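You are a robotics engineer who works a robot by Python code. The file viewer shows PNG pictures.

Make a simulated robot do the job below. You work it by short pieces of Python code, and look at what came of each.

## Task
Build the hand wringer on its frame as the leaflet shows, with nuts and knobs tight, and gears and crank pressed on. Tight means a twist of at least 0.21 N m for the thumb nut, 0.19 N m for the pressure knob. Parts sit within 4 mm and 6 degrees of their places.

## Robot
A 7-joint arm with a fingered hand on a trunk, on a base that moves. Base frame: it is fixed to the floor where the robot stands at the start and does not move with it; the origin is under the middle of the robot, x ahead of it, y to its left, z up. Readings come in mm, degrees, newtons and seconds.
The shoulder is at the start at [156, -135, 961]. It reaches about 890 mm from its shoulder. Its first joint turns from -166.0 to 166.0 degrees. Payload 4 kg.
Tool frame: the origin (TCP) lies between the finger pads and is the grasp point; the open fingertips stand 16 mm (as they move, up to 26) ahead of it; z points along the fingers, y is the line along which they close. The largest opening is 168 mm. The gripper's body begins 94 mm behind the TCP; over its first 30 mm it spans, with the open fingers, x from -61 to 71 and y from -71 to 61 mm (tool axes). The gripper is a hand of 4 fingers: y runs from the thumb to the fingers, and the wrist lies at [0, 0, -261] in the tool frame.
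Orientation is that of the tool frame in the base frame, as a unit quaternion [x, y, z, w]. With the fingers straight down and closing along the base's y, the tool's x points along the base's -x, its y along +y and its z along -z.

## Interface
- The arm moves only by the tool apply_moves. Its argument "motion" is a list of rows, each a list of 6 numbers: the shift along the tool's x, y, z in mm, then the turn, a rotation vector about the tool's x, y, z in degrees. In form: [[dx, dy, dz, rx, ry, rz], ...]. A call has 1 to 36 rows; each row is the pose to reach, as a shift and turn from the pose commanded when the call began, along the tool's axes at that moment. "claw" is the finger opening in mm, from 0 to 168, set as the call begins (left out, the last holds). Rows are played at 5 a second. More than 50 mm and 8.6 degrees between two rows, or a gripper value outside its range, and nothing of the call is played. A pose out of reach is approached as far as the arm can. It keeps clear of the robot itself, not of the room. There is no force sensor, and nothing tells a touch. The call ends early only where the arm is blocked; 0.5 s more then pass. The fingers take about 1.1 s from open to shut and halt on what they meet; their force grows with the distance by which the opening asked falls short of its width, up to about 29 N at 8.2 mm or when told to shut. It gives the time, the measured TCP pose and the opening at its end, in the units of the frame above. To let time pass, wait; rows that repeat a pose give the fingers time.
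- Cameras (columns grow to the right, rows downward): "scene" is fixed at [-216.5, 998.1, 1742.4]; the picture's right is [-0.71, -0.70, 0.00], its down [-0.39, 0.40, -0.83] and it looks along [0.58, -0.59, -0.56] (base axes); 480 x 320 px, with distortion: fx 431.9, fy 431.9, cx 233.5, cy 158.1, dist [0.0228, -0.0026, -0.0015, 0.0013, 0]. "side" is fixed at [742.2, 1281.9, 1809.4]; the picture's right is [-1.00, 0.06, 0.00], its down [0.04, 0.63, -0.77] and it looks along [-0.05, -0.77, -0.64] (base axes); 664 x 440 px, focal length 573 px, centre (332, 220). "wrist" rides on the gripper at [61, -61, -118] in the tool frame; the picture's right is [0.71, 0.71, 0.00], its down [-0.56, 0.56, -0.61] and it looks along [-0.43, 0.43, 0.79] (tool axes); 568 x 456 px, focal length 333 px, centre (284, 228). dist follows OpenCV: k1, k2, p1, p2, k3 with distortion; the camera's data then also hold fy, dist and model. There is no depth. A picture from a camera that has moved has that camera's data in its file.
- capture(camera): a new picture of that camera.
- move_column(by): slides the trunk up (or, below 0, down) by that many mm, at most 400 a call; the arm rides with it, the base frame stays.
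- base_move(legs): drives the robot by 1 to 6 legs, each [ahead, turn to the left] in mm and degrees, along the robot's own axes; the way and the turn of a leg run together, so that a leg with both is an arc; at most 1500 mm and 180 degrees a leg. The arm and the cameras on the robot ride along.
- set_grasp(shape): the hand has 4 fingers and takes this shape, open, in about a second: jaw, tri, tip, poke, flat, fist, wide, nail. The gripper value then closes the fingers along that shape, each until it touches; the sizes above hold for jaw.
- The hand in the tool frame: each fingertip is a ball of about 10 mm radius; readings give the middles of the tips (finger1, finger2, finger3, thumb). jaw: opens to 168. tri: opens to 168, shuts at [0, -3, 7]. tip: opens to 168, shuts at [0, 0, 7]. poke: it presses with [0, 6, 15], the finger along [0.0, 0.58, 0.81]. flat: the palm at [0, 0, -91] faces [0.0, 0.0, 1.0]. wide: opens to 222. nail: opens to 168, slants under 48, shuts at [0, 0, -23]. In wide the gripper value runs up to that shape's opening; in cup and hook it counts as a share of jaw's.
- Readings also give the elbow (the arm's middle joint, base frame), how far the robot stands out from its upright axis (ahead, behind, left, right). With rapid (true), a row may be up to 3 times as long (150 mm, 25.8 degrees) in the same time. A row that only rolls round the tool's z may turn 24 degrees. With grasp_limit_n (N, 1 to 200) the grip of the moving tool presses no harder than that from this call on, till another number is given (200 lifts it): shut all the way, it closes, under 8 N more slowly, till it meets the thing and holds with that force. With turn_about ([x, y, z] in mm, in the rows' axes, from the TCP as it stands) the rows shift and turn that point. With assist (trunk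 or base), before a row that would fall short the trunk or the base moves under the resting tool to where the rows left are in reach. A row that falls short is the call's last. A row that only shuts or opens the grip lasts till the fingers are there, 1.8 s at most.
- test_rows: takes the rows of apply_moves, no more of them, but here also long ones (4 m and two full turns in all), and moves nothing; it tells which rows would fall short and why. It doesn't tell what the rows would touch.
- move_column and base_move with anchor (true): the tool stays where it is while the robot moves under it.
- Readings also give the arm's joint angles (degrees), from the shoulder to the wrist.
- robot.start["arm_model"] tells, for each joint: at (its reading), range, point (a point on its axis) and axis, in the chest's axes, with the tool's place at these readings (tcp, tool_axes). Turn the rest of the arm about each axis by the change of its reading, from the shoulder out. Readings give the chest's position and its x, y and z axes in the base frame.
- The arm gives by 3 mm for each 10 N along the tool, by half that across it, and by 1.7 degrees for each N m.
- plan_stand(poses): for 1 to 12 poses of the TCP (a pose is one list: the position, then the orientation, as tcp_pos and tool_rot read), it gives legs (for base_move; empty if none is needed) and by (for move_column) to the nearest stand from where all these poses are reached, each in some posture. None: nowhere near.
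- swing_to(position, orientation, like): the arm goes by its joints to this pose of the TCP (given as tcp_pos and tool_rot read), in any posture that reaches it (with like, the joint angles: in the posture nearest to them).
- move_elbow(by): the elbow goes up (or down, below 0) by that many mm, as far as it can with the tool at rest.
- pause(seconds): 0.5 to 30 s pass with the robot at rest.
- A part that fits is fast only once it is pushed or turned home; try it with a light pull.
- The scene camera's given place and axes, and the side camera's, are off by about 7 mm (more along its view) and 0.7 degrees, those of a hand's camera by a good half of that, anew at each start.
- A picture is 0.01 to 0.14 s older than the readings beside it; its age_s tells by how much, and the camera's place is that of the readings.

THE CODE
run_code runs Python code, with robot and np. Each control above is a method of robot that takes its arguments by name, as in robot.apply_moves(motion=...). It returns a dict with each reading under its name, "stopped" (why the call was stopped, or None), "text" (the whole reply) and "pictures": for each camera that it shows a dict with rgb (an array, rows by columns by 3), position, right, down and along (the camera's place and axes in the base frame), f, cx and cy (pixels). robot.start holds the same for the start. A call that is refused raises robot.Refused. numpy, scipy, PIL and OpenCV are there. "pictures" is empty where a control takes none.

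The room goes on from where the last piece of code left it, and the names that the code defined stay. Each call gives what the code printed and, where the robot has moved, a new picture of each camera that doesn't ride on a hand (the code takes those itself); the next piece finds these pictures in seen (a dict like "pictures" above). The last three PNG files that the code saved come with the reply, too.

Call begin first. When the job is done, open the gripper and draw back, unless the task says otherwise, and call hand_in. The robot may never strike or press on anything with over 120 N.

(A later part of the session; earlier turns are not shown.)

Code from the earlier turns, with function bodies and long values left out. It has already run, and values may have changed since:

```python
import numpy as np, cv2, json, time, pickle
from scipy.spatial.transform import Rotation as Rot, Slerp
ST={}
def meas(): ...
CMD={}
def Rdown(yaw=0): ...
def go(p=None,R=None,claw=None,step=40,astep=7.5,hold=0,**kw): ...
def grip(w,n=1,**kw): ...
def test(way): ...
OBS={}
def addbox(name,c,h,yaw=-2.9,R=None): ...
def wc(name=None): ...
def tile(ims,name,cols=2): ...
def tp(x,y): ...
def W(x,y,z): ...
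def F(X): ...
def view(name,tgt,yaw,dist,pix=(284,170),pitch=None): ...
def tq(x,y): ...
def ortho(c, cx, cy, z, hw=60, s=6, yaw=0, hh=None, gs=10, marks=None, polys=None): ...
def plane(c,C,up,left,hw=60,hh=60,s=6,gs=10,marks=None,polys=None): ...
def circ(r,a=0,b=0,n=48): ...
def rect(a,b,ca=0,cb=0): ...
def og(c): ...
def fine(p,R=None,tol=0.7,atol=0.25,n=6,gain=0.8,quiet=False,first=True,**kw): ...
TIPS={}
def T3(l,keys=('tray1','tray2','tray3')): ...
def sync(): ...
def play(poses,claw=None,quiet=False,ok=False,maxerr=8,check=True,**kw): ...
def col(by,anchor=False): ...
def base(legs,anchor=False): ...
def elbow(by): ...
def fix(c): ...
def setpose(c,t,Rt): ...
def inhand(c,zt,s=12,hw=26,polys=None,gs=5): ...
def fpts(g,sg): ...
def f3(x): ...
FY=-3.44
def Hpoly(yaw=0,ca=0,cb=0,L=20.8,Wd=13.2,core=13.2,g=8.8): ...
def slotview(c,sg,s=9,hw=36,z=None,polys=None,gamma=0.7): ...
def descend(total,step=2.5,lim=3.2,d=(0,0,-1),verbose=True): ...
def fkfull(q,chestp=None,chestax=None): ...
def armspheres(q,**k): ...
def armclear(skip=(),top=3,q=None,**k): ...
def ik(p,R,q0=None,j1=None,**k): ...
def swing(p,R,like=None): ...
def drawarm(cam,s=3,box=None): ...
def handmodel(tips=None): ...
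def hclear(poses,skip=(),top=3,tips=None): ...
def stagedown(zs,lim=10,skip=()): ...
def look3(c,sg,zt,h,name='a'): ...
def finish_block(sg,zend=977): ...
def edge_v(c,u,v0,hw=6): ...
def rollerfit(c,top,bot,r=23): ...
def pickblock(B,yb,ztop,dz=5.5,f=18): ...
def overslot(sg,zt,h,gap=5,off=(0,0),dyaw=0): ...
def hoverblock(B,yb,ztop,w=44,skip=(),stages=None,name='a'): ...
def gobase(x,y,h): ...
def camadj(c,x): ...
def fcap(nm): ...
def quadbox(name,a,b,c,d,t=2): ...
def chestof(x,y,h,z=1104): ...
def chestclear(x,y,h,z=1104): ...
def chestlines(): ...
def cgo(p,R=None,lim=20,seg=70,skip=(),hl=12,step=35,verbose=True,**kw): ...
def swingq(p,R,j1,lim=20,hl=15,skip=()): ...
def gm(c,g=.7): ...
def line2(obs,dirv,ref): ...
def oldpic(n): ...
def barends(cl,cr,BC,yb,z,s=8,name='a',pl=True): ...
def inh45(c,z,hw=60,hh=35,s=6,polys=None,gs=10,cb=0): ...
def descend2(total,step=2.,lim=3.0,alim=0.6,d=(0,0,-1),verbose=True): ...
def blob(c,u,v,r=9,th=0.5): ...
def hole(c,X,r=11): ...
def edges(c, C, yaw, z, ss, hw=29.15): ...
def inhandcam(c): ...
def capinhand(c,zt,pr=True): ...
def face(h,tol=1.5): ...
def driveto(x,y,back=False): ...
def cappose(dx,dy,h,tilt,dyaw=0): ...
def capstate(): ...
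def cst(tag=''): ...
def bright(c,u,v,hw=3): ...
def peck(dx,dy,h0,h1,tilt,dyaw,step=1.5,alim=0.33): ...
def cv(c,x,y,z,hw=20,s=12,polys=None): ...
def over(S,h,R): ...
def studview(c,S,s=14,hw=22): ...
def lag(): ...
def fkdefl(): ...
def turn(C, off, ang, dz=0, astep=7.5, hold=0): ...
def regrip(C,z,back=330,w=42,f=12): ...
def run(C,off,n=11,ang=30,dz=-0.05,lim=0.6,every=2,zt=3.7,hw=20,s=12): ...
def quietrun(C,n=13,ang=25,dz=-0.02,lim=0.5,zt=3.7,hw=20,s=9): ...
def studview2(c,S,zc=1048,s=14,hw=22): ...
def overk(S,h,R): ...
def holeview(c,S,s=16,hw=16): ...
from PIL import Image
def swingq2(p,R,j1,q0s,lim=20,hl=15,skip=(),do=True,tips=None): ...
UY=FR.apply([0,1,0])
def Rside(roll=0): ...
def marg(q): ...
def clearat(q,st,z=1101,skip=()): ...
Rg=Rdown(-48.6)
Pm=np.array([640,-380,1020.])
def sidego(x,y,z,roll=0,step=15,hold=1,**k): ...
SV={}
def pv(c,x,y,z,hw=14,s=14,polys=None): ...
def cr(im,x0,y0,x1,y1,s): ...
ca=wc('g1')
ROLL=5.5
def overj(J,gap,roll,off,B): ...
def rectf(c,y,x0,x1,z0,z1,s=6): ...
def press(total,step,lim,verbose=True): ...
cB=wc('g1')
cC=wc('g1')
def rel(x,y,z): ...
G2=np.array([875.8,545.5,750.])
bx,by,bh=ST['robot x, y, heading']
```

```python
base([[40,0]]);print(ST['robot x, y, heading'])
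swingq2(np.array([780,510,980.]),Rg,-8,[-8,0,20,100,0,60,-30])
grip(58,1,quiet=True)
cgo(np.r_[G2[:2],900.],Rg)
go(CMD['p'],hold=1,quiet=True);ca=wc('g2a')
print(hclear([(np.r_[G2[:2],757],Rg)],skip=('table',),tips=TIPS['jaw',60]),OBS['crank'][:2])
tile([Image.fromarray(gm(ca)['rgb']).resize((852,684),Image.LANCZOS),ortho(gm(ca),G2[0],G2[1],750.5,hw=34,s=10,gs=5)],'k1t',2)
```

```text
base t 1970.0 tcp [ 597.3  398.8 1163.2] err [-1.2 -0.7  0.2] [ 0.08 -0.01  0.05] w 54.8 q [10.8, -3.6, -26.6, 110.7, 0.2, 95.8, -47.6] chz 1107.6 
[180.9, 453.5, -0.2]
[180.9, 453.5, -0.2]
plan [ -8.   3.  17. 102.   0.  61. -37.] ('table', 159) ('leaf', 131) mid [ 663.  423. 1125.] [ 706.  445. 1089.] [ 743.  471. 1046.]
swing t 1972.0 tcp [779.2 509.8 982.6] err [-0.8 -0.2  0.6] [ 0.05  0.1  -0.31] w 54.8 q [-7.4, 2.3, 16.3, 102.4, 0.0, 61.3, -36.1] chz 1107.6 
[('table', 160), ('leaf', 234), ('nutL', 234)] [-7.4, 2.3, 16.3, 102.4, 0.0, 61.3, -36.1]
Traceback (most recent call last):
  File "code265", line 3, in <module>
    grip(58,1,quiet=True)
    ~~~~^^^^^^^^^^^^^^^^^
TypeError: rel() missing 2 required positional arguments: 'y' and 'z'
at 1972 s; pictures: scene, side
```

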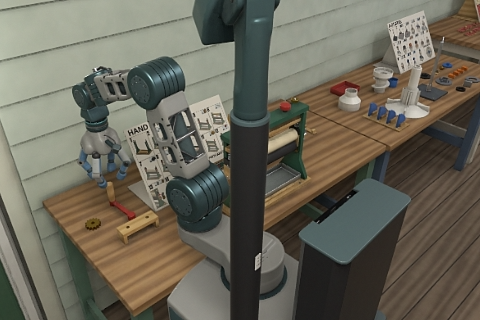

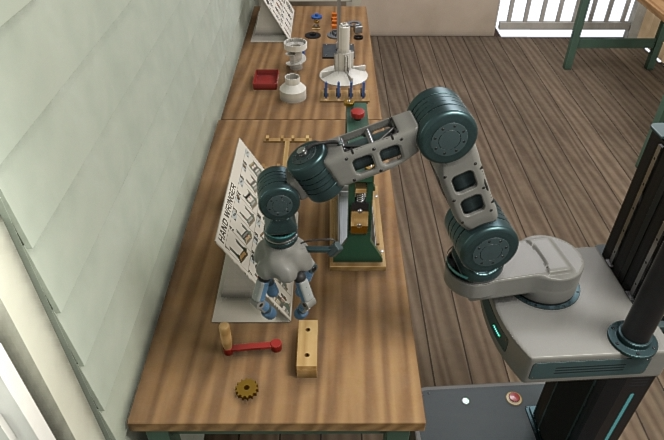

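```python
import dis,types
relbase=rel
users=[k for k,v in list(globals().items()) if isinstance(v,types.FunctionType) and ('rel' in v.__code__.co_names or any(isinstance(cc,types.CodeType) and 'rel' in cc.co_names for cc in v.__code__.co_consts))]
print(users)
import io,contextlib
for k in users:
    if k in('play','test'):
        b=io.StringIO()
        ins=list(dis.get_instructions(globals()[k]))
        print(k,' '.join('%s:%s'%(i.opname.replace('LOAD_','L').replace('STORE_','S')[:8],i.argrepr) for i in ins)[:3500])
```

```text
['play', 'test']
play RESUME: LCONST:0 SFAST:i LFAST:i LGLOBAL:len + NULL LFAST:poses CALL: COMPARE_:bool(<) EXTENDED: POP_JUMP:to L11 LFAST_LF:poses, i LFAST:i LCONST:36 BINARY_O:+ BINARY_S: SFAST:ch LGLOBAL:enumerate + NULL LFAST:ch CALL: GET_ITER: FOR_ITER:to L4 UNPACK_S: SFAST:k UNPACK_S: SFAST_SF:p, R LGLOBAL:CMD LCONST:'R' BINARY_S: LATTR:inv + NULL|self CALL: LFAST:R BINARY_O:* LATTR:magnitude + NULL|self CALL: LGLOBAL:np LATTR:radians + NULL|self LCONST:170 CALL: COMPARE_:bool(>) POP_JUMP:to L3 JUMP_BAC:to L2 LFAST:ch LCONST:None LFAST:k BINARY_S: SFAST:ch POP_TOP: JUMP_FOR:to L5 END_FOR: POP_TOP: LGLOBAL:dict + NULL LFAST:kw CALL: SFAST:a LGLOBAL:rel + NULL LFAST:ch CALL: SFAST:rows LFAST:claw POP_JUMP:to L6 LGLOBAL:float + NULL LFAST:claw CALL: LFAST:a LCONST:'claw' SSUBSCR: LFAST:check TO_BOOL: POP_JUMP:to L7 LGLOBAL:np LATTR:abs + NULL|self LFAST:rows CALL: LATTR:max + NULL|self CALL: LCONST:3 COMPARE_:bool(>) POP_JUMP:to L7 LGLOBAL:robot LATTR:test_rows + NULL|self LFAST:rows LCONST:('motion',) CALL_KW: LCONST:'text' BINARY_S: SFAST:t LCONST:'every row is in reach' LFAST:t CONTAINS: POP_JUMP:to L7 LGLOBAL:Halt + NULL LFAST:t CALL: RAISE_VA: LGLOBAL:upd + NULL LGLOBAL:robot LATTR:apply_moves PUSH_NUL: LCONST:() LCONST:'motion' LFAST:rows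 BUILD_MA: LFAST:a DICT_MER: CALL_FUN: CALL: SFAST:r LFAST:ch LCONST:-1 BINARY_S: UNPACK_S: LGLOBAL:CMD LCONST:'p' SSUBSCR: LGLOBAL:CMD LCONST:'R' SSUBSCR: LGLOBAL:np LATTR:linalg LATTR:norm + NULL|self LGLOBAL:meas + NULL CALL: LCONST:0 BINARY_S: LGLOBAL:CMD LCONST:'p' BINARY_S: BINARY_O:- CALL: SFAST:e LFAST:r LCONST:'stopped' BINARY_S: TO_BOOL: POP_JUMP:to L8 LFAST:e LFAST:maxerr COMPARE_:bool(>) POP_JUMP:to L8 LCONST:'out of reach' LFAST:r LCONST:'text' BINARY_S: CONTAINS: POP_JUMP:to L10 LGLOBAL:show + NULL LCONST:'!!' CALL: POP_TOP: LGLOBAL:print + NULL LFAST:r LCONST:'text' BINARY_S: LCONST:-300 LCONST:None BINARY_S: CALL: POP_TOP: LGLOBAL:sync + NULL CALL: POP_TOP: LFAST:ok TO_BOOL: POP_JUMP:to L9 LGLOBAL:Halt + NULL LGLOBAL:str + NULL LFAST:r LCONST:'stopped' BINARY_S: CALL: LCONST:' err %.1f' LFAST:e BINARY_O:% BINARY_O:+ CALL: RAISE_VA: LFAST:r RETURN_V: LFAST:i LGLOBAL:len + NULL LFAST:ch CALL: BINARY_O:+= SFAST:i LFAST:i LGLOBAL:len + NULL LFAST:poses CALL: COMPARE_:bool(<) POP_JUMP:to L11 EXTENDED: JUMP_BAC:to L1 LFAST:quiet TO_BOOL: POP_JUMP:to L12 LGLOBAL:show + NULL CALL: POP_TOP: LFAST_CH:r RETURN_V:
test RESUME: LGLOBAL:robot LATTR:test_rows + NULL|self LGLOBAL:rel + NULL LGLOBAL:mkrows + NULL LFAST:way LCONST:150 LCONST:40 CALL: LCONST:-36 LCONST:None BINARY_S: CALL: LCONST:('motion',) CALL_KW: SFAST_LF:r, r LCONST:'text' BINARY_S: RETURN_V:
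at 1972 s; pictures: none, as the robot has not moved
```

```python
def rel(poses):
    p0,R0=CMD['p'],CMD['R']
    return [[float(v) for v in np.r_[R0.inv().apply(np.array(p,float)-p0),(R0.inv()*R).as_rotvec(degrees=True)]] for p,R in poses]
print(CMD['p'],meas()[0])
print(test([(np.r_[G2[:2],900.],Rdown(0))]))
print(np.r_[G2[:2],900.]+Rdown(0).apply(ST['fingertips']))
```

```text
[780. 510. 982.] [779.2 509.8 982.6]
every row is in reach
fingertips at the last pose, as now bent (base frame): [[838.0, 545.0, 893.0], [876.0, 582.0, 893.0], [913.0, 546.0, 893.0], [876.0, 508.0, 893.0]]
[[837.9 545.5 893.4]
 [875.6 582.4 893. ]
 [912.4 544.8 893.3]
 [876.6 509.  893.1]]
at 1972 s; pictures: scene, side
```

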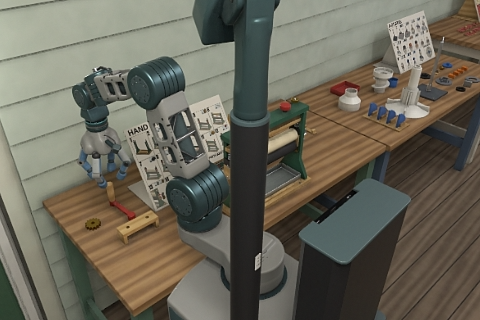

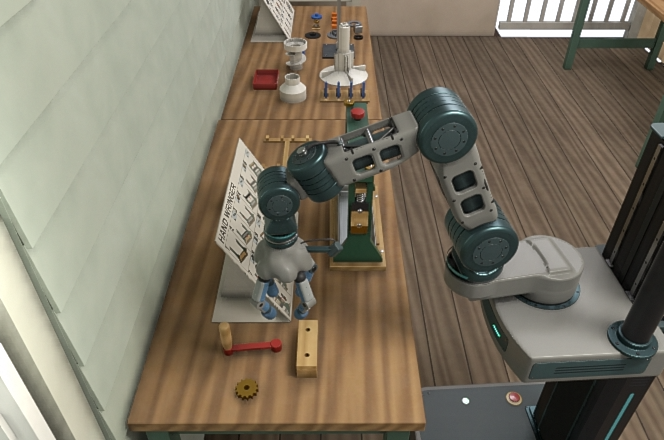

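```python
def gl(co):
    s={i.argval for i in dis.get_instructions(co) if i.opname=='LOAD_GLOBAL'}
    for cc in co.co_consts:
        if isinstance(cc,types.CodeType): s|=gl(cc)
    return s
new={'press','pv','cr','marg','sidego','overj','rectf','clearat','A','B','R','P','c','a','b','p','q','f','z','g','t','L','off','Rn','Rk','Rg','Rs','Pm','G1','G2','K2','SV','res','P0','q0','UX','UY','UZ','RNG','JL','JU','GB','ROLL','goff','ok','ims','st','out','ca','cb','users','ins','k','gl','new','swingq2','Rside'}
for k,v in list(globals().items()):
    if isinstance(v,types.FunctionType) and v.__globals__ is globals():
        u=gl(v.__code__)&new
        if u: print(k,u)
grip(58,1,quiet=True)
cgo(np.r_[G2[:2],900.],Rg)
go(CMD['p'],hold=1,quiet=True);ca=wc('g2a')
print(hclear([(np.r_[G2[:2],757],Rg)],skip=('table',),tips=TIPS['jaw',60]),OBS['crank'][:2])
tile([Image.fromarray(gm(ca)['rgb']).resize((852,684),Image.LANCZOS),ortho(gm(ca),G2[0],G2[1],750.5,hw=34,s=10,gs=5)],'k1t',2)
```

```text
T {'P'}
T3 {'P'}
Rside {'UZ', 'UY'}
marg {'RNG'}
sidego {'Rside'}
pv {'UZ', 'UX'}
overj {'Rside'}
press {'UY'}
gl {'gl'}
[828.3 526.2 942.2] [-8.1, 1.5, 29.5, 91.1, 0.0, 59.5, -34.6] [('table', 160)] ('crank', 84)
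[874.7 546.3 901.5] [-8.7, 0.8, 44.0, 75.5, 0.0, 60.7, -33.3] [('table', 160)] ('crank', 55)
[('crank', 15), ('knobs', 36), ('leaf', 128)] (array([905., 448., 795.]), array([16., 16., 58.]))
at 1975 s; pictures: scene, side, k1t.png
```

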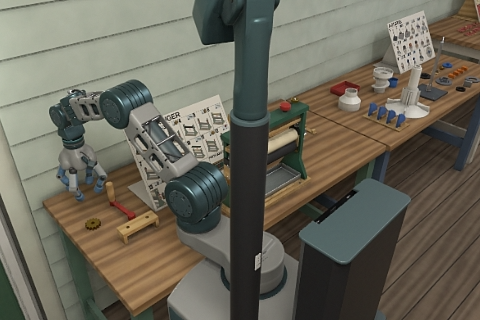

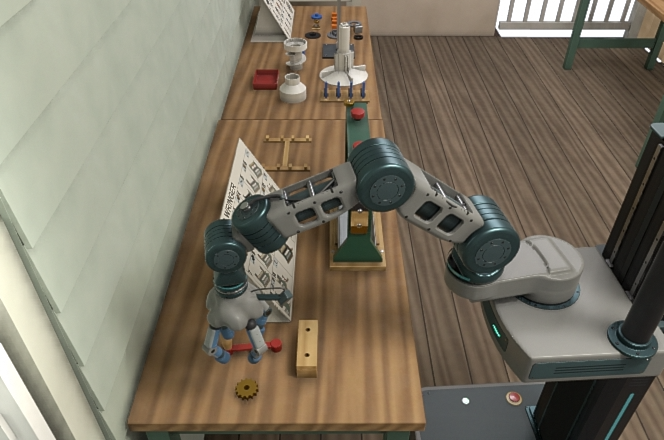

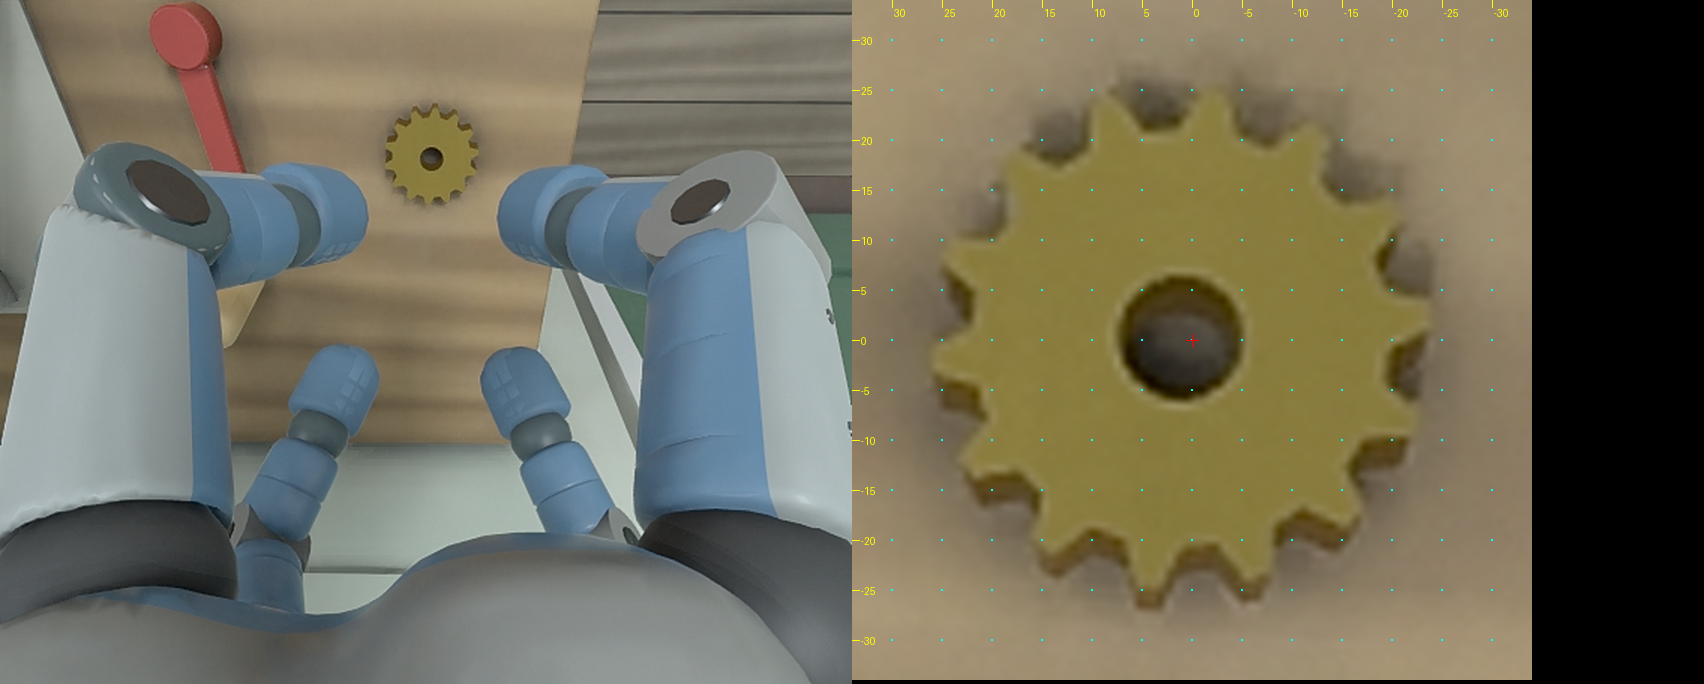

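```python
G2=np.array([875.9,546.6,750.5]);Rg2=Rdown(-34)
print(hclear([(np.r_[G2[:2],z],Rg2) for z in (757,780,800,830)],skip=('table',),tips=TIPS['jaw',60]))
go(np.r_[G2[:2]+[-3,10],880],Rg2,step=15,quiet=True)
go(np.r_[G2[:2]+[-2,6],820],Rg2,step=12,quiet=True)
go(np.r_[G2[:2],790],Rg2,step=10,hold=1)
c=wc('g2');z=c['Rt'].inv().apply(G2-c['tcp']);print(z)
tile([Image.fromarray(gm(c)['rgb']).resize((852,684),Image.LANCZOS),inhand(gm(c),z[2],10,34,[circ(25,-z[0],z[1]),circ(6.2,-z[0],z[1])])],'k1t',2)
```

```text
[('crank', 31), ('knobs', 50), ('leaf', 118)]
 t 1978.9 tcp [874.3 547.  790.4] err [-1.6  0.4  0.4] [-0.08  0.14  0.17] w 56.7 q [-6.8, -1.9, 57.4, 75.1, 0.0, 47.6, -47.5] chz 1107.6 
[-0.65  0.74 40.64]
at 1979 s; pictures: scene, side, k1t.png
```

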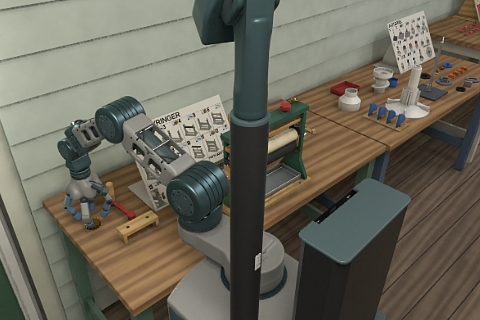

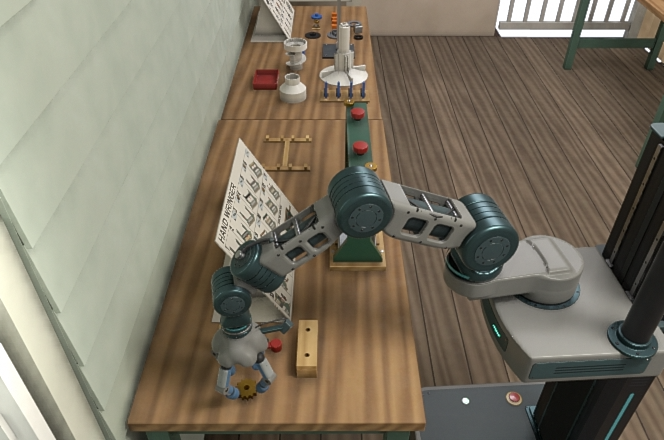

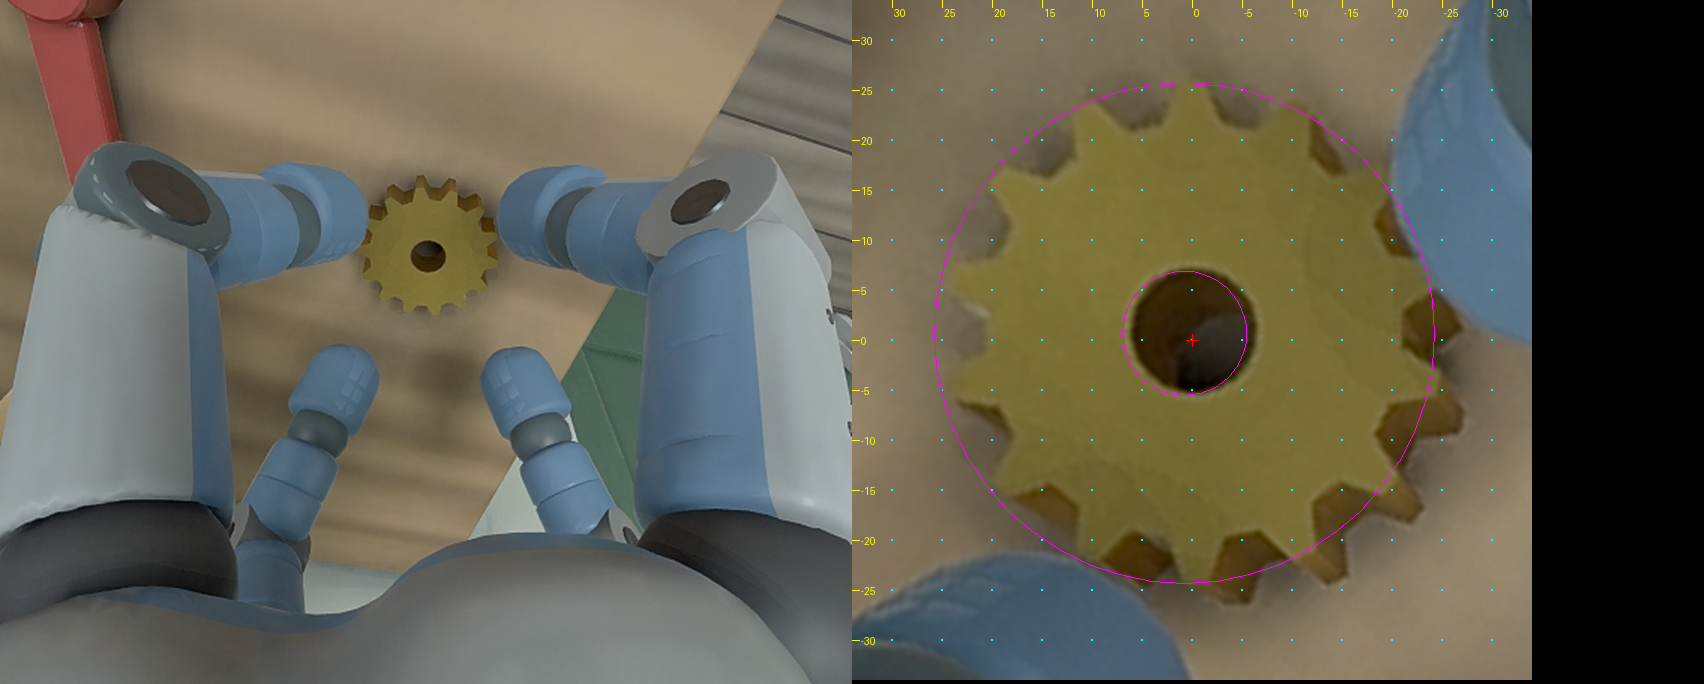

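```python
Pg=G2[:2]+Rg2.apply([-0.5,-0.8,0])[:2]
go(np.r_[Pg,763],Rg2,step=7,quiet=True)
ok=descend2(10.5,1.5,lim=1.8,alim=0.7)
zc=meas()[0][2];print(CMD['p'],zc)
go(np.r_[Pg,zc-0.5],Rg2,quiet=True)
c0=wc('g2')
grip(0,4,grasp_limit_n=12);print(ST['fingertips'])
ca=wc('g2')
ok=descend2(20,5.,lim=3.5,alim=0.8,d=(0,0,1));print(ST['fingertips'])
c=wc('g2')
tile([inhand(gm(k),7,9,32,[circ(25,0,0),circ(6.2,0,0)]) for k in (c0,ca,c)],'k1t',3)
```

```text
[257.32 549.65 762.2 ] [ 1.44 -1.67  0.7 ] [-0.08  0.14  0.17] 56.7
[257.27 550.55 759.8 ] [ 1.38 -0.78 -0.2 ] [-0.08  0.14  0.17] 56.7
[256.45 550.8  758.6 ] [ 0.57 -0.52  0.1 ] [-0.08  0.14  0.17] 56.7
[255.55 550.85 756.9 ] [-0.34 -0.48 -0.1 ] [-0.08  0.14  0.17] 56.7
[255.46 550.64 756.6 ] [-0.43 -0.68  1.1 ] [ 0.11 -0.03  0.28] 57.0
[255.02 551.32 756.6 ] [-0.87 -0.01  2.6 ] [-0.11  0.03  0.03] 59.6
[875.87 545.66 754.  ] 756.6
 t 1985.1 tcp [876.1 544.2 757.7] err [ 0.23 -1.46  1.6 ] [ 0.08 -0.14  0.17] w 41.5 q [-6.7, -1.9, 62.7, 72.8, -0.1, 44.4, -47.6] chz 1107.6 
[[31.4, -0.2, 6.1], [-0.1, 28.9, 6.3], [-26.8, 0.0, 6.2], [-0.1, -29.4, 6.5]]
[256.06 550.58 761.7 ] [ 0.18 -0.75  0.6 ] [-0.11  0.03  0.17] 41.5
[255.13 552.72 767.4 ] [-0.75  1.4   1.3 ] [-0.11  0.03  0.17] 41.5
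[256.37 550.49 772.  ] [ 0.48 -0.83  0.9 ] [-0.11  0.03  0.17] 41.5
[256.68 550.41 776.6 ] [ 0.79 -0.91  0.5 ] [-0.14 -0.08  0.17] 41.5
[[31.4, -0.2, 6.1], [-0.1, 28.9, 6.3], [-26.8, 0.0, 6.2], [-0.1, -29.4, 6.5]]
at 1987 s; pictures: scene, side, k1t.png
```

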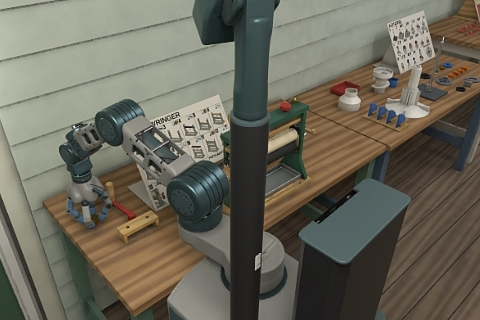

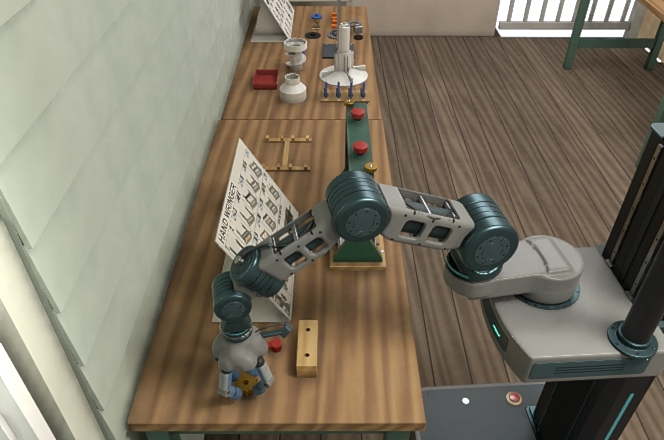

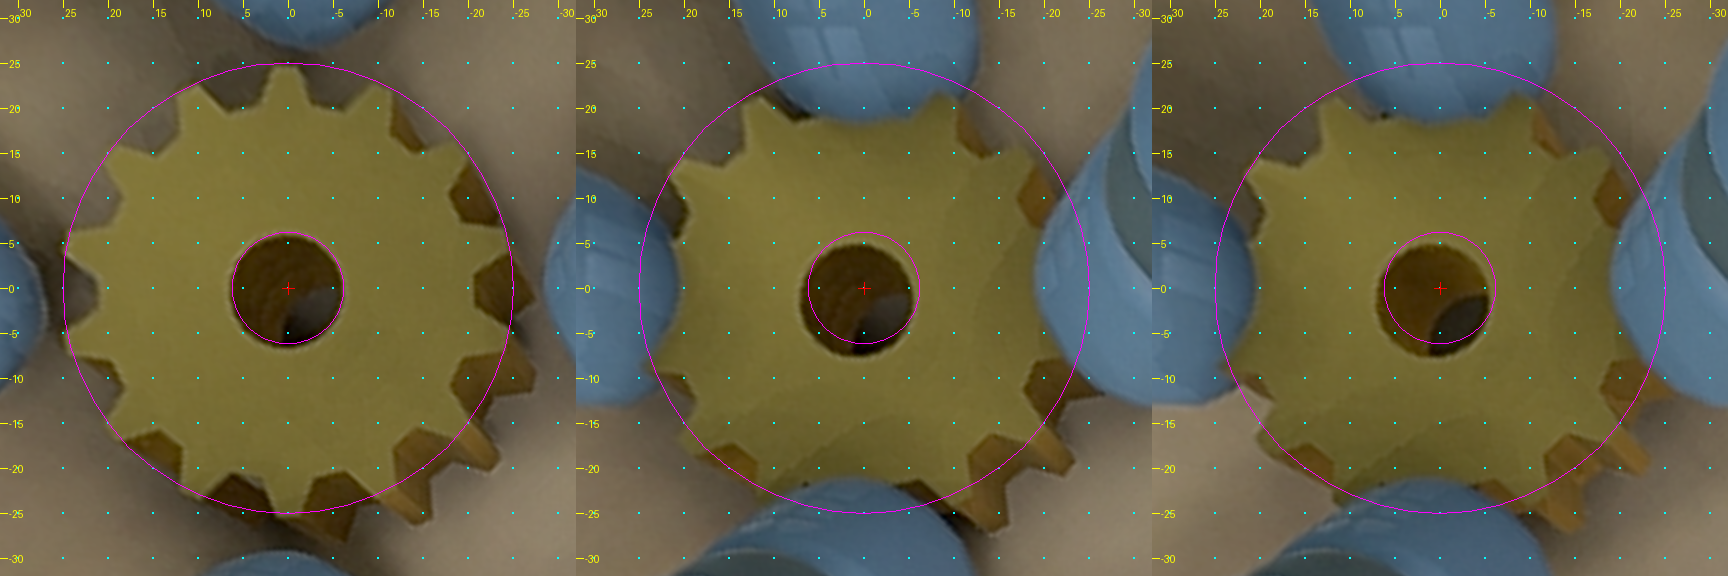

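```python
go(np.r_[G2[:2]+[-2,6],820],Rg2,step=12,quiet=True)
go(np.r_[G2[:2]+[-5,10],900],Rg2,step=20,quiet=True)
cgo(np.array([780,510,980.]),Rg,step=25)
base([[-40,0]])
swingq2(relbase(420,-60,1160),Rdown(-48.6),10,[10,0,-20,100,0,95,-50])
c=wc('g2');print(ST['grip_width'])
tile([inhand(gm(c),7,9,32,[circ(25,-1.4,0.8),circ(6.2,-1.4,0.8)])],'k1t',3)
```

```text
[825.6 533.1 943. ] [-6.4, -1.6, 29.3, 91.8, -0.1, 58.8, -40.6] [('table', 159)] ('crank', 76)
[780.5 511.5 980.7] [-5.9, -0.2, 16.7, 102.4, 0.5, 61.0, -35.7] [('table', 159)] ('crank', 100)
base t 1994.0 tcp [741.8 510.9 980.1] err [ 0.67 -0.6  -2.9 ] [ 0.02 -0.01 -0.03] w 41.8 q [-5.8, -0.1, 16.7, 102.4, -0.2, 60.9, -35.4] chz 1108.6 
[137.8, 456.7, -0.0]
plan [ 10.  -1. -27. 112.   0.  95. -51.] ('table', 177) ('knobs', 156) mid [ 704.  470. 1046.] [ 667.  442. 1088.] [ 623.  419. 1124.]
swing t 1996.8 tcp [ 557.9  396.6 1164.5] err [ 0.02 -0.15 -0.5 ] [ 0.1  -0.05 -0.07] w 41.7 q [9.5, -0.5, -26.6, 110.3, 0.8, 96.2, -51.1] chz 1108.3 
[('table', 177), ('nutL', 224), ('cap', 228)] [9.5, -0.5, -26.6, 110.3, 0.8, 96.2, -51.1]
41.7
at 1997 s; pictures: scene, side, k1t.png
```

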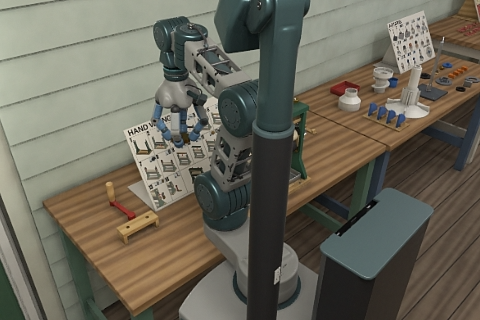

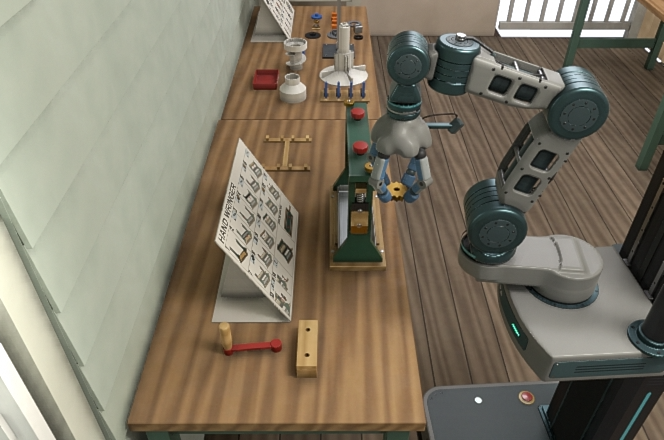

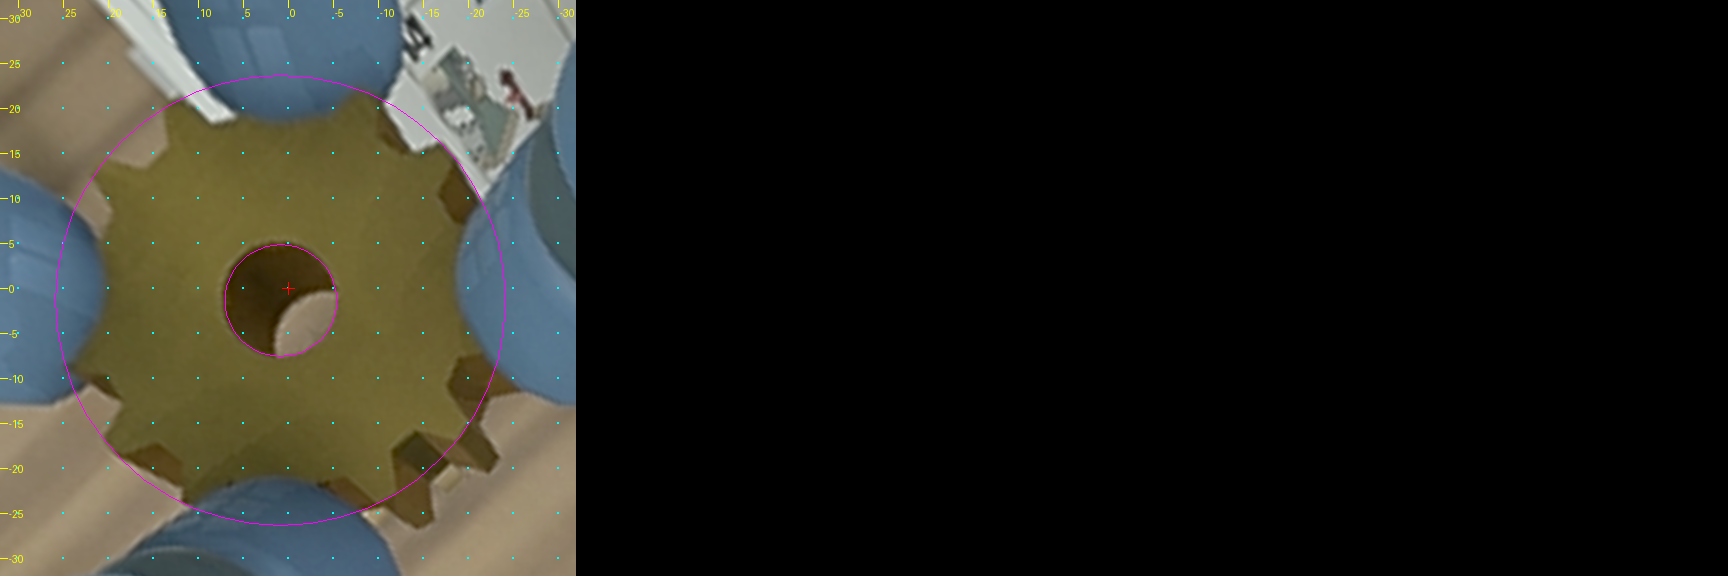

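```python
driveto(148,-243);print(ST['robot x, y, heading'],ST['stopped'])
face(0);print(ST['robot x, y, heading'],ST['stopped'],ST['chest position'],meas()[0],ST['joint angles'],ST['grip_width'])
swingq2(Pm-[50,0,0],Rg,25,[25,-6,-16,130,0,66,-59])
d=202-ST['robot x, y, heading'][0];base([[d,0]]);print(ST['robot x, y, heading'],armclear())
c=wc('g2');print(ST['grip_width'])
tile([inhand(gm(c),7,9,32,[circ(25,-1.4,0.8),circ(6.2,-1.4,0.8)])],'k1t',3)
```

```text
base t 2001.7 tcp [  79.3   38.1 1164.7] err [-0.76 -1.02 -0.3 ] [-0.06  0.04 -0.11] w 40.9 q [9.5, -0.6, -26.5, 110.3, 0.8, 96.2, -51.2] chz 1108.4 
[138.5, 454.5, -90.2]
base t 2006.1 tcp [  66.6 -652.2 1164.2] err [ 0.6   0.67 -0.8 ] [-0.06  0.04  0.03] w 41.2 q [9.5, -0.6, -26.5, 110.3, 0.8, 96.2, -51.2] chz 1107.8 
[130.4, -234.6, -91.2]
[130.4, -234.6, -91.2] None
base t 2011.1 tcp [ 551.9 -285.2 1164. ] err [ 0.77 -0.7  -1.  ] [-0.12 -0.06 -0.08] w 41.7 q [9.5, -0.6, -26.6, 110.3, 0.8, 96.2, -51.2] chz 1107.8 
[129.9, -240.3, 1.5]
[129.9, -240.3, 1.5] None [133.5, -237.7, 1107.8] [ 551.9 -285.2 1164. ] [9.5, -0.6, -26.6, 110.3, 0.8, 96.2, -51.2] 41.7
plan [ 25.  -6. -12. 127.  -0.  64. -59.] ('cap', 133) ('nutR', 125) mid [ 574. -313. 1125.] [ 584. -333. 1094.] [ 590. -354. 1062.]
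swing t 2012.4 tcp [ 589.2 -379.7 1020.5] err [-0.8  0.3 -1.5] [-0.16  0.2   0.04] w 41.7 q [24.0, -4.3, -11.4, 126.6, 0.3, 65.0, -59.9] chz 1107.5 
[('cap', 154), ('table', 163), ('postR', 165)] [24.0, -4.3, -11.4, 126.6, 0.3, 65.0, -59.9]
base t 2014.1 tcp [ 659.4 -378.  1022. ] err [0.27 0.   0.  ] [-0.07 -0.05  0.01] w 41.7 q [24.0, -4.4, -11.5, 126.7, 0.4, 64.9, -59.9] chz 1107.6 
[201.0, -238.0, 1.2]
[201.0, -238.0, 1.2] [('cap', 97), ('postR', 112), ('gear1', 114)]
41.7
at 2014 s; pictures: scene, side, k1t.png
```

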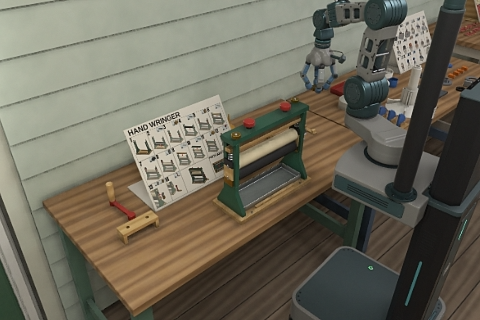

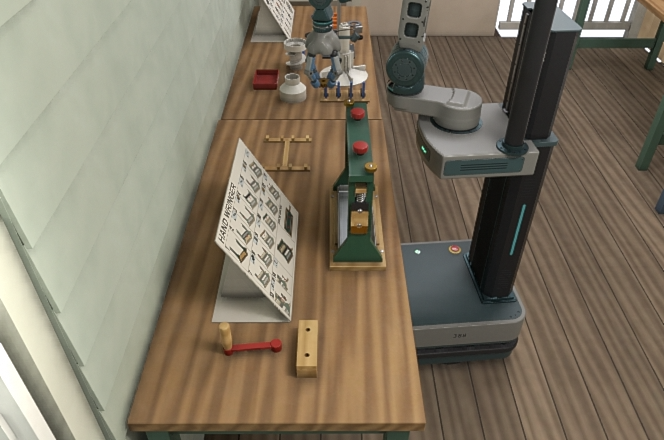

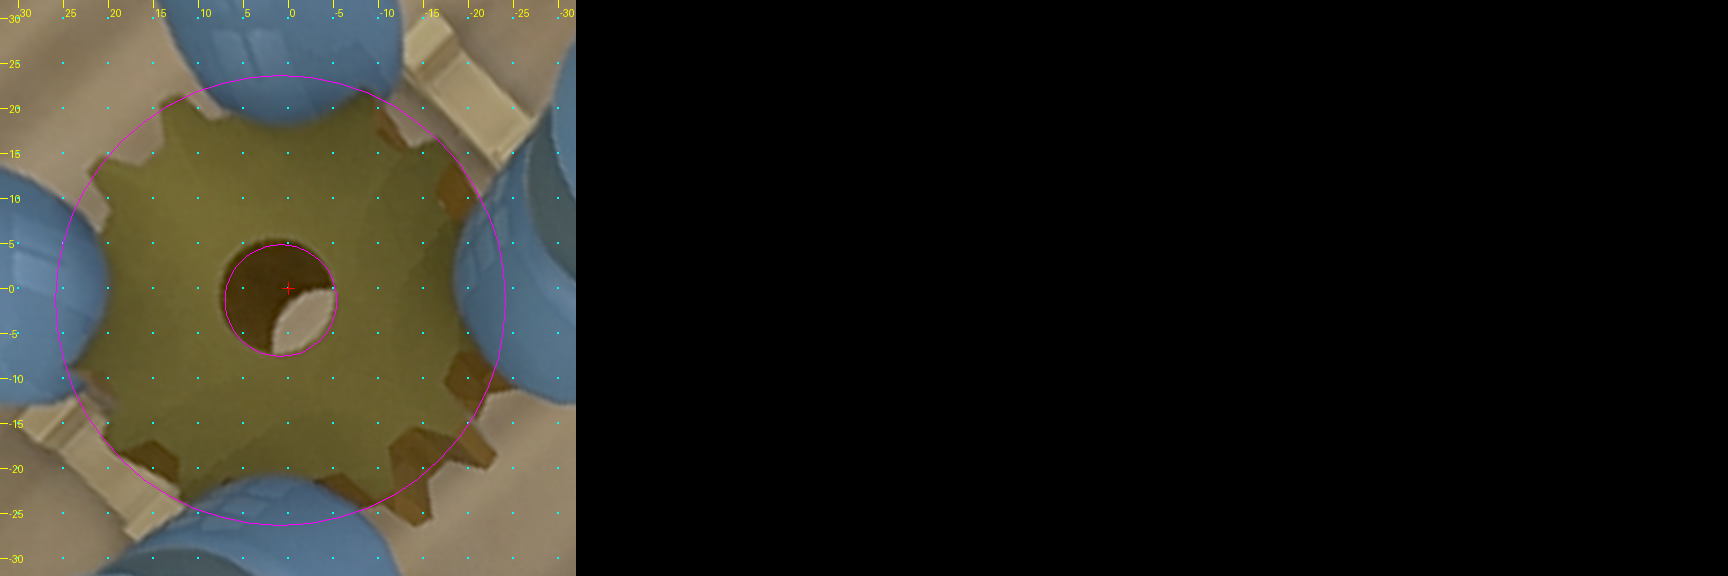

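```python
swingq2(W(0,-305,915),Rside(0),30,[30,39,71,120,-66,63,18])
goff=np.array([1.1,0.9,0]);GB=18.5
JL=np.array([0.2,-206.,890.2])
print(test([overj(JL,g,0,goff,GB) for g in (62,30,0,-30,-45)]))
p,Rr=overj(JL,62,0,goff,GB);go(p,Rr,step=15,hold=1)
c=wc('g2');z=c['Rt'].inv().apply(W(*JL)-c['tcp']);print(z)
tile([inhand(gm(c),7,8,34,[circ(25,-1,1),circ(6.2,-1,1)]),pv(c,*JL,hw=17,s=16,polys=[circ(4.5,0,0)]),Image.fromarray(gm(c)['rgb'])],'k1t',3)
```

```text
plan [ 30.  45.  73. 113. -74.  70.  28.] ('nb', 95) ('j1', 81) mid [ 628. -368.  943.] [ 599. -346.  907.] [ 579. -319.  896.]
swing t 2017.4 tcp [ 569.1 -293.9  917.7] err [0.04 0.04 0.83] [ 0.05 -0.1   0.12] w 41.7 q [32.8, 41.0, 70.6, 115.8, -74.0, 68.1, 27.8] chz 1098.9 
[('nb', 98), ('cap', 118), ('table', 119)] [32.8, 41.0, 70.6, 115.8, -74.0, 68.1, 27.8]
every row is in reach
fingertips at the last pose, as now bent (base frame): [[597.0, -164.0, 911.0], [596.0, -163.0, 870.0], [557.0, -161.0, 871.0], [555.0, -161.0, 911.0]]
 t 2018.7 tcp [ 569.  -275.4  890.5] err [ 0.04 -0.17  0.44] [-0.02 -0.08  0.1 ] w 41.5 q [30.7, 42.1, 74.7, 115.0, -67.4, 66.1, 20.5] chz 1098.9 
[ 1.04  0.24 80.79]
at 2019 s; pictures: scene, side, k1t.png
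```

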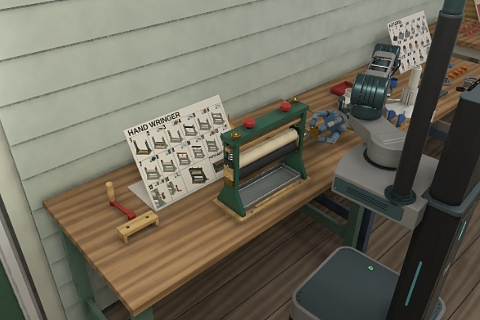

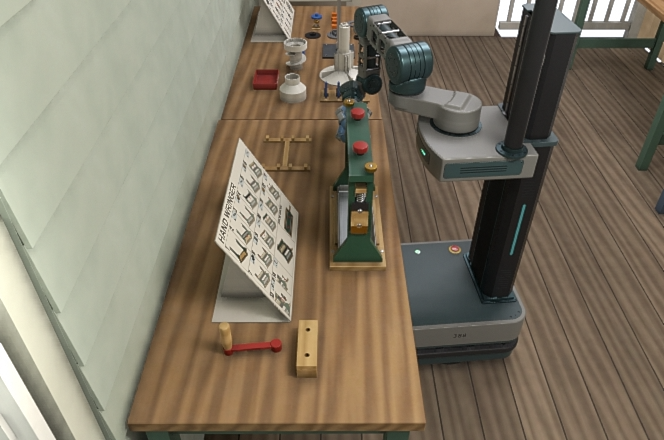

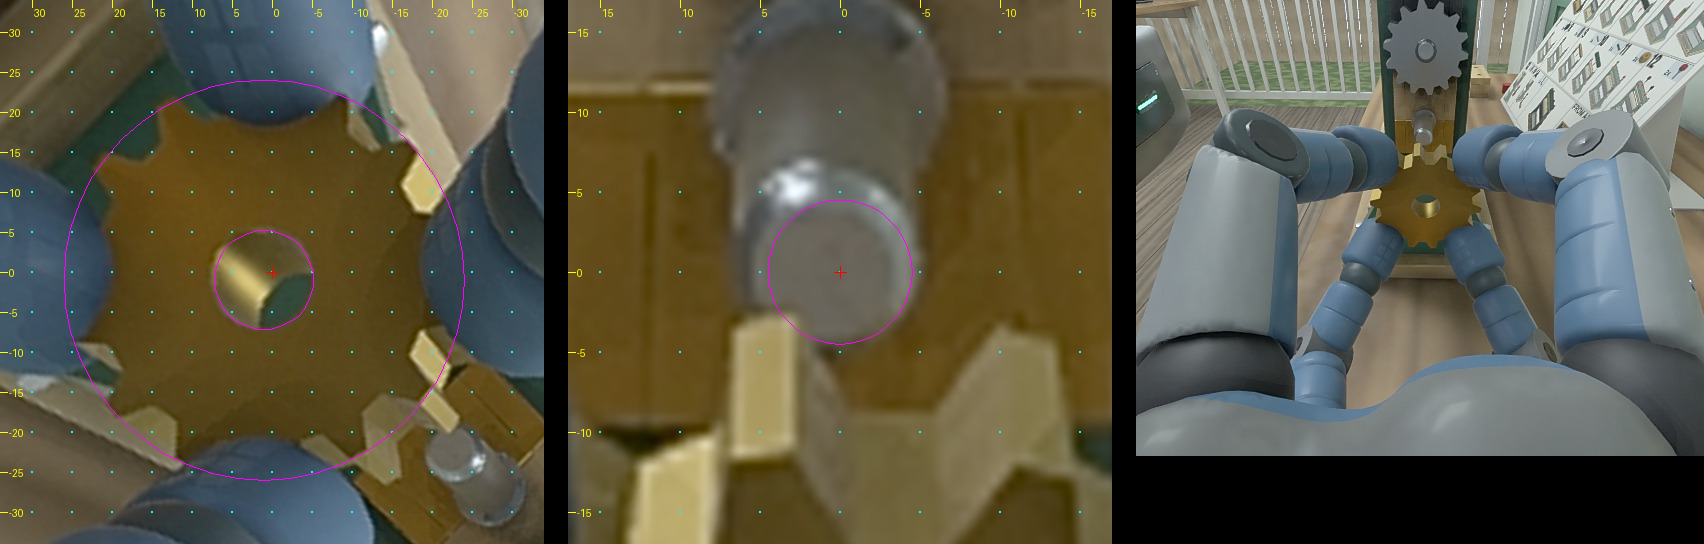

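```python
cfar=c
JL2=JL+[-0.6,0,-0.2]
p,Rr=overj(JL2,20,0,goff,GB);go(p,Rr,step=12,quiet=True)
p,Rr=overj(JL2,4,0,goff,GB);go(p,Rr,step=6,hold=1)
c=wc('g2');print('bore axis',F(c['tcp']+c['Rt'].apply(goff+[0,0,GB])))
tile([pv(k,0.5,-186.5,935.5,hw=12,s=20,polys=[circ(6.2,0,0)]) for k in (cfar,c)]+[Image.fromarray(gm(c)['rgb'])],'k1t',3)
```

```text
t 2021.4 tcp [ 572.9 -215.8  889.7] err [ 1.06  1.5  -0.16] [-0.02 -0.08  0.1 ] w 41.5 q [24.9, 43.8, 73.2, 124.6, -58.1, 58.8, 8.9] chz 1098.9 
bore axis [  -0.15 -208.62  889.85]
at 2021 s; pictures: scene, side, k1t.png
```

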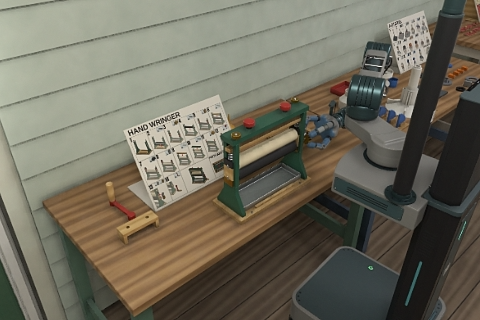

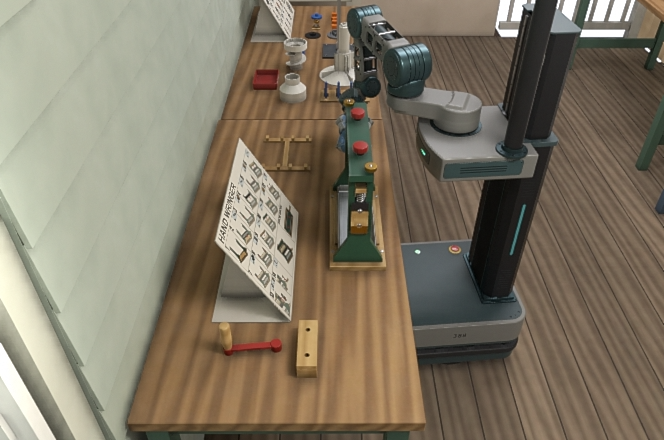

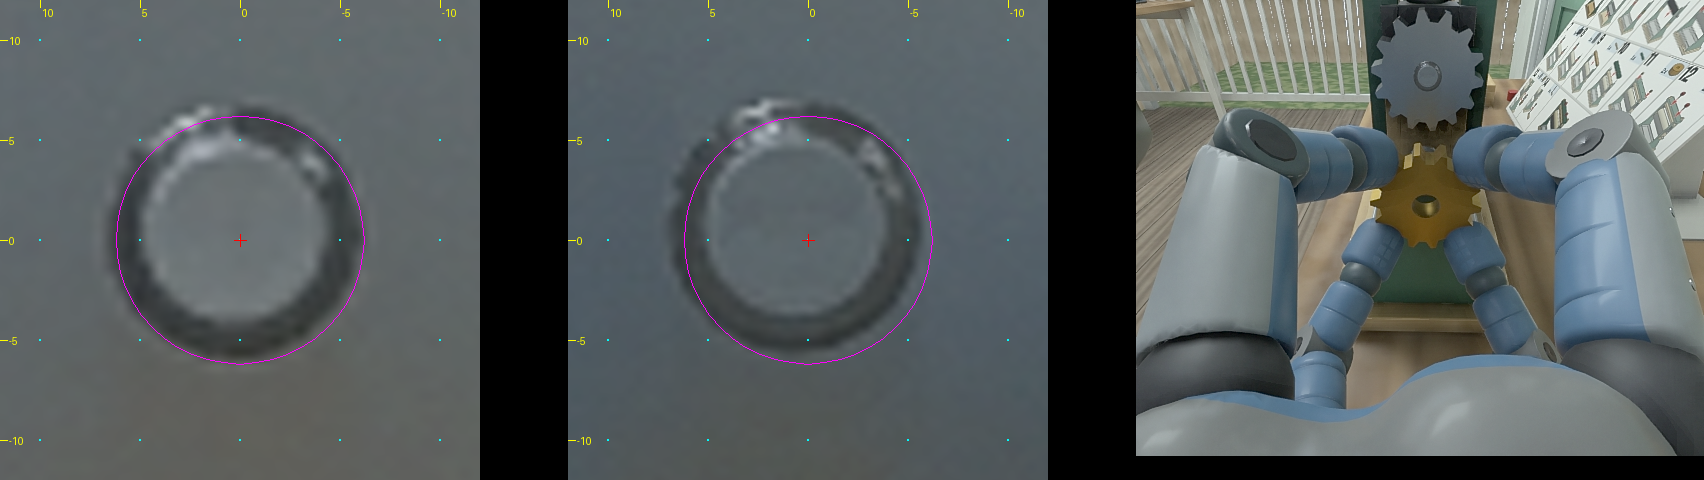

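```python
ok=descend2(12,1.5,lim=3.5,alim=0.9,d=UY)
c1=wc('g2')
if ok: ok=descend2(10,2.5,lim=3.5,alim=0.9,d=UY)
print(ok,F(CMD['p']),ST['fingertips'])
c=wc('g2')
tile([inhand(gm(c1),7,8,34,[circ(25,-1,1),circ(6.2,-1,1)]),inhand(gm(c),7,8,34,[circ(25,-1,1),circ(6.2,-1,1)]),Image.fromarray(gm(c)['rgb'])],'k1t',3)
```

```text
[  -1.02 -225.65  889.2 ] [ 0.79  1.35 -0.66] [ 0.06 -0.11  0.13] 42.2
[  -1.35 -223.56  889.8 ] [ 0.47  1.94 -0.06] [ 0.06 -0.11  0.13] 41.4
[  -0.63 -222.22  889.5 ] [ 1.19  1.78 -0.36] [-0.02 -0.08  0.1 ] 41.4
[  -0.36 -221.6   890.6 ] [1.45 0.9  0.74] [ 0.06 -0.11  0.13] 41.8
[  -2.17 -221.51  889.4 ] [-0.36 -0.51 -0.46] [ 0.06 -0.11  0.13] 41.8
[  -3.13 -220.67  889.8 ] [-1.31 -1.17 -0.06] [-0.05 -0.    0.17] 41.7
[  -0.06 -218.38  890.4 ] [ 1.76 -0.38  0.54] [-0.13  0.17  0.14] 42.0
[  -2.27 -216.51  890.  ] [-0.46 -0.01  0.14] [-0.16  0.1   0.22] 41.5
[  -1.1  -214.43  890.2 ] [ 0.72 -0.43  0.34] [-0.05 -0.    0.17] 41.3
[  -3.03 -212.24  890.5 ] [-1.22 -0.74  0.64] [-0.05 -0.    0.17] 41.7
[  -0.53 -208.79  890.9 ] [1.28 0.21 1.04] [0.02 0.18 0.2 ] 41.2
[  -1.16 -205.02  890.2 ] [0.65 1.48 0.34] [0.02 0.18 0.2 ] 41.9
True [  -1.81 -206.5   889.86] [[30.1, 0.7, 5.7], [-0.6, 29.2, 6.1], [-25.3, 0.2, 6.3], [0.1, -29.0, 6.5]]
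at 2030 s; pictures: scene, side, k1t.png
```

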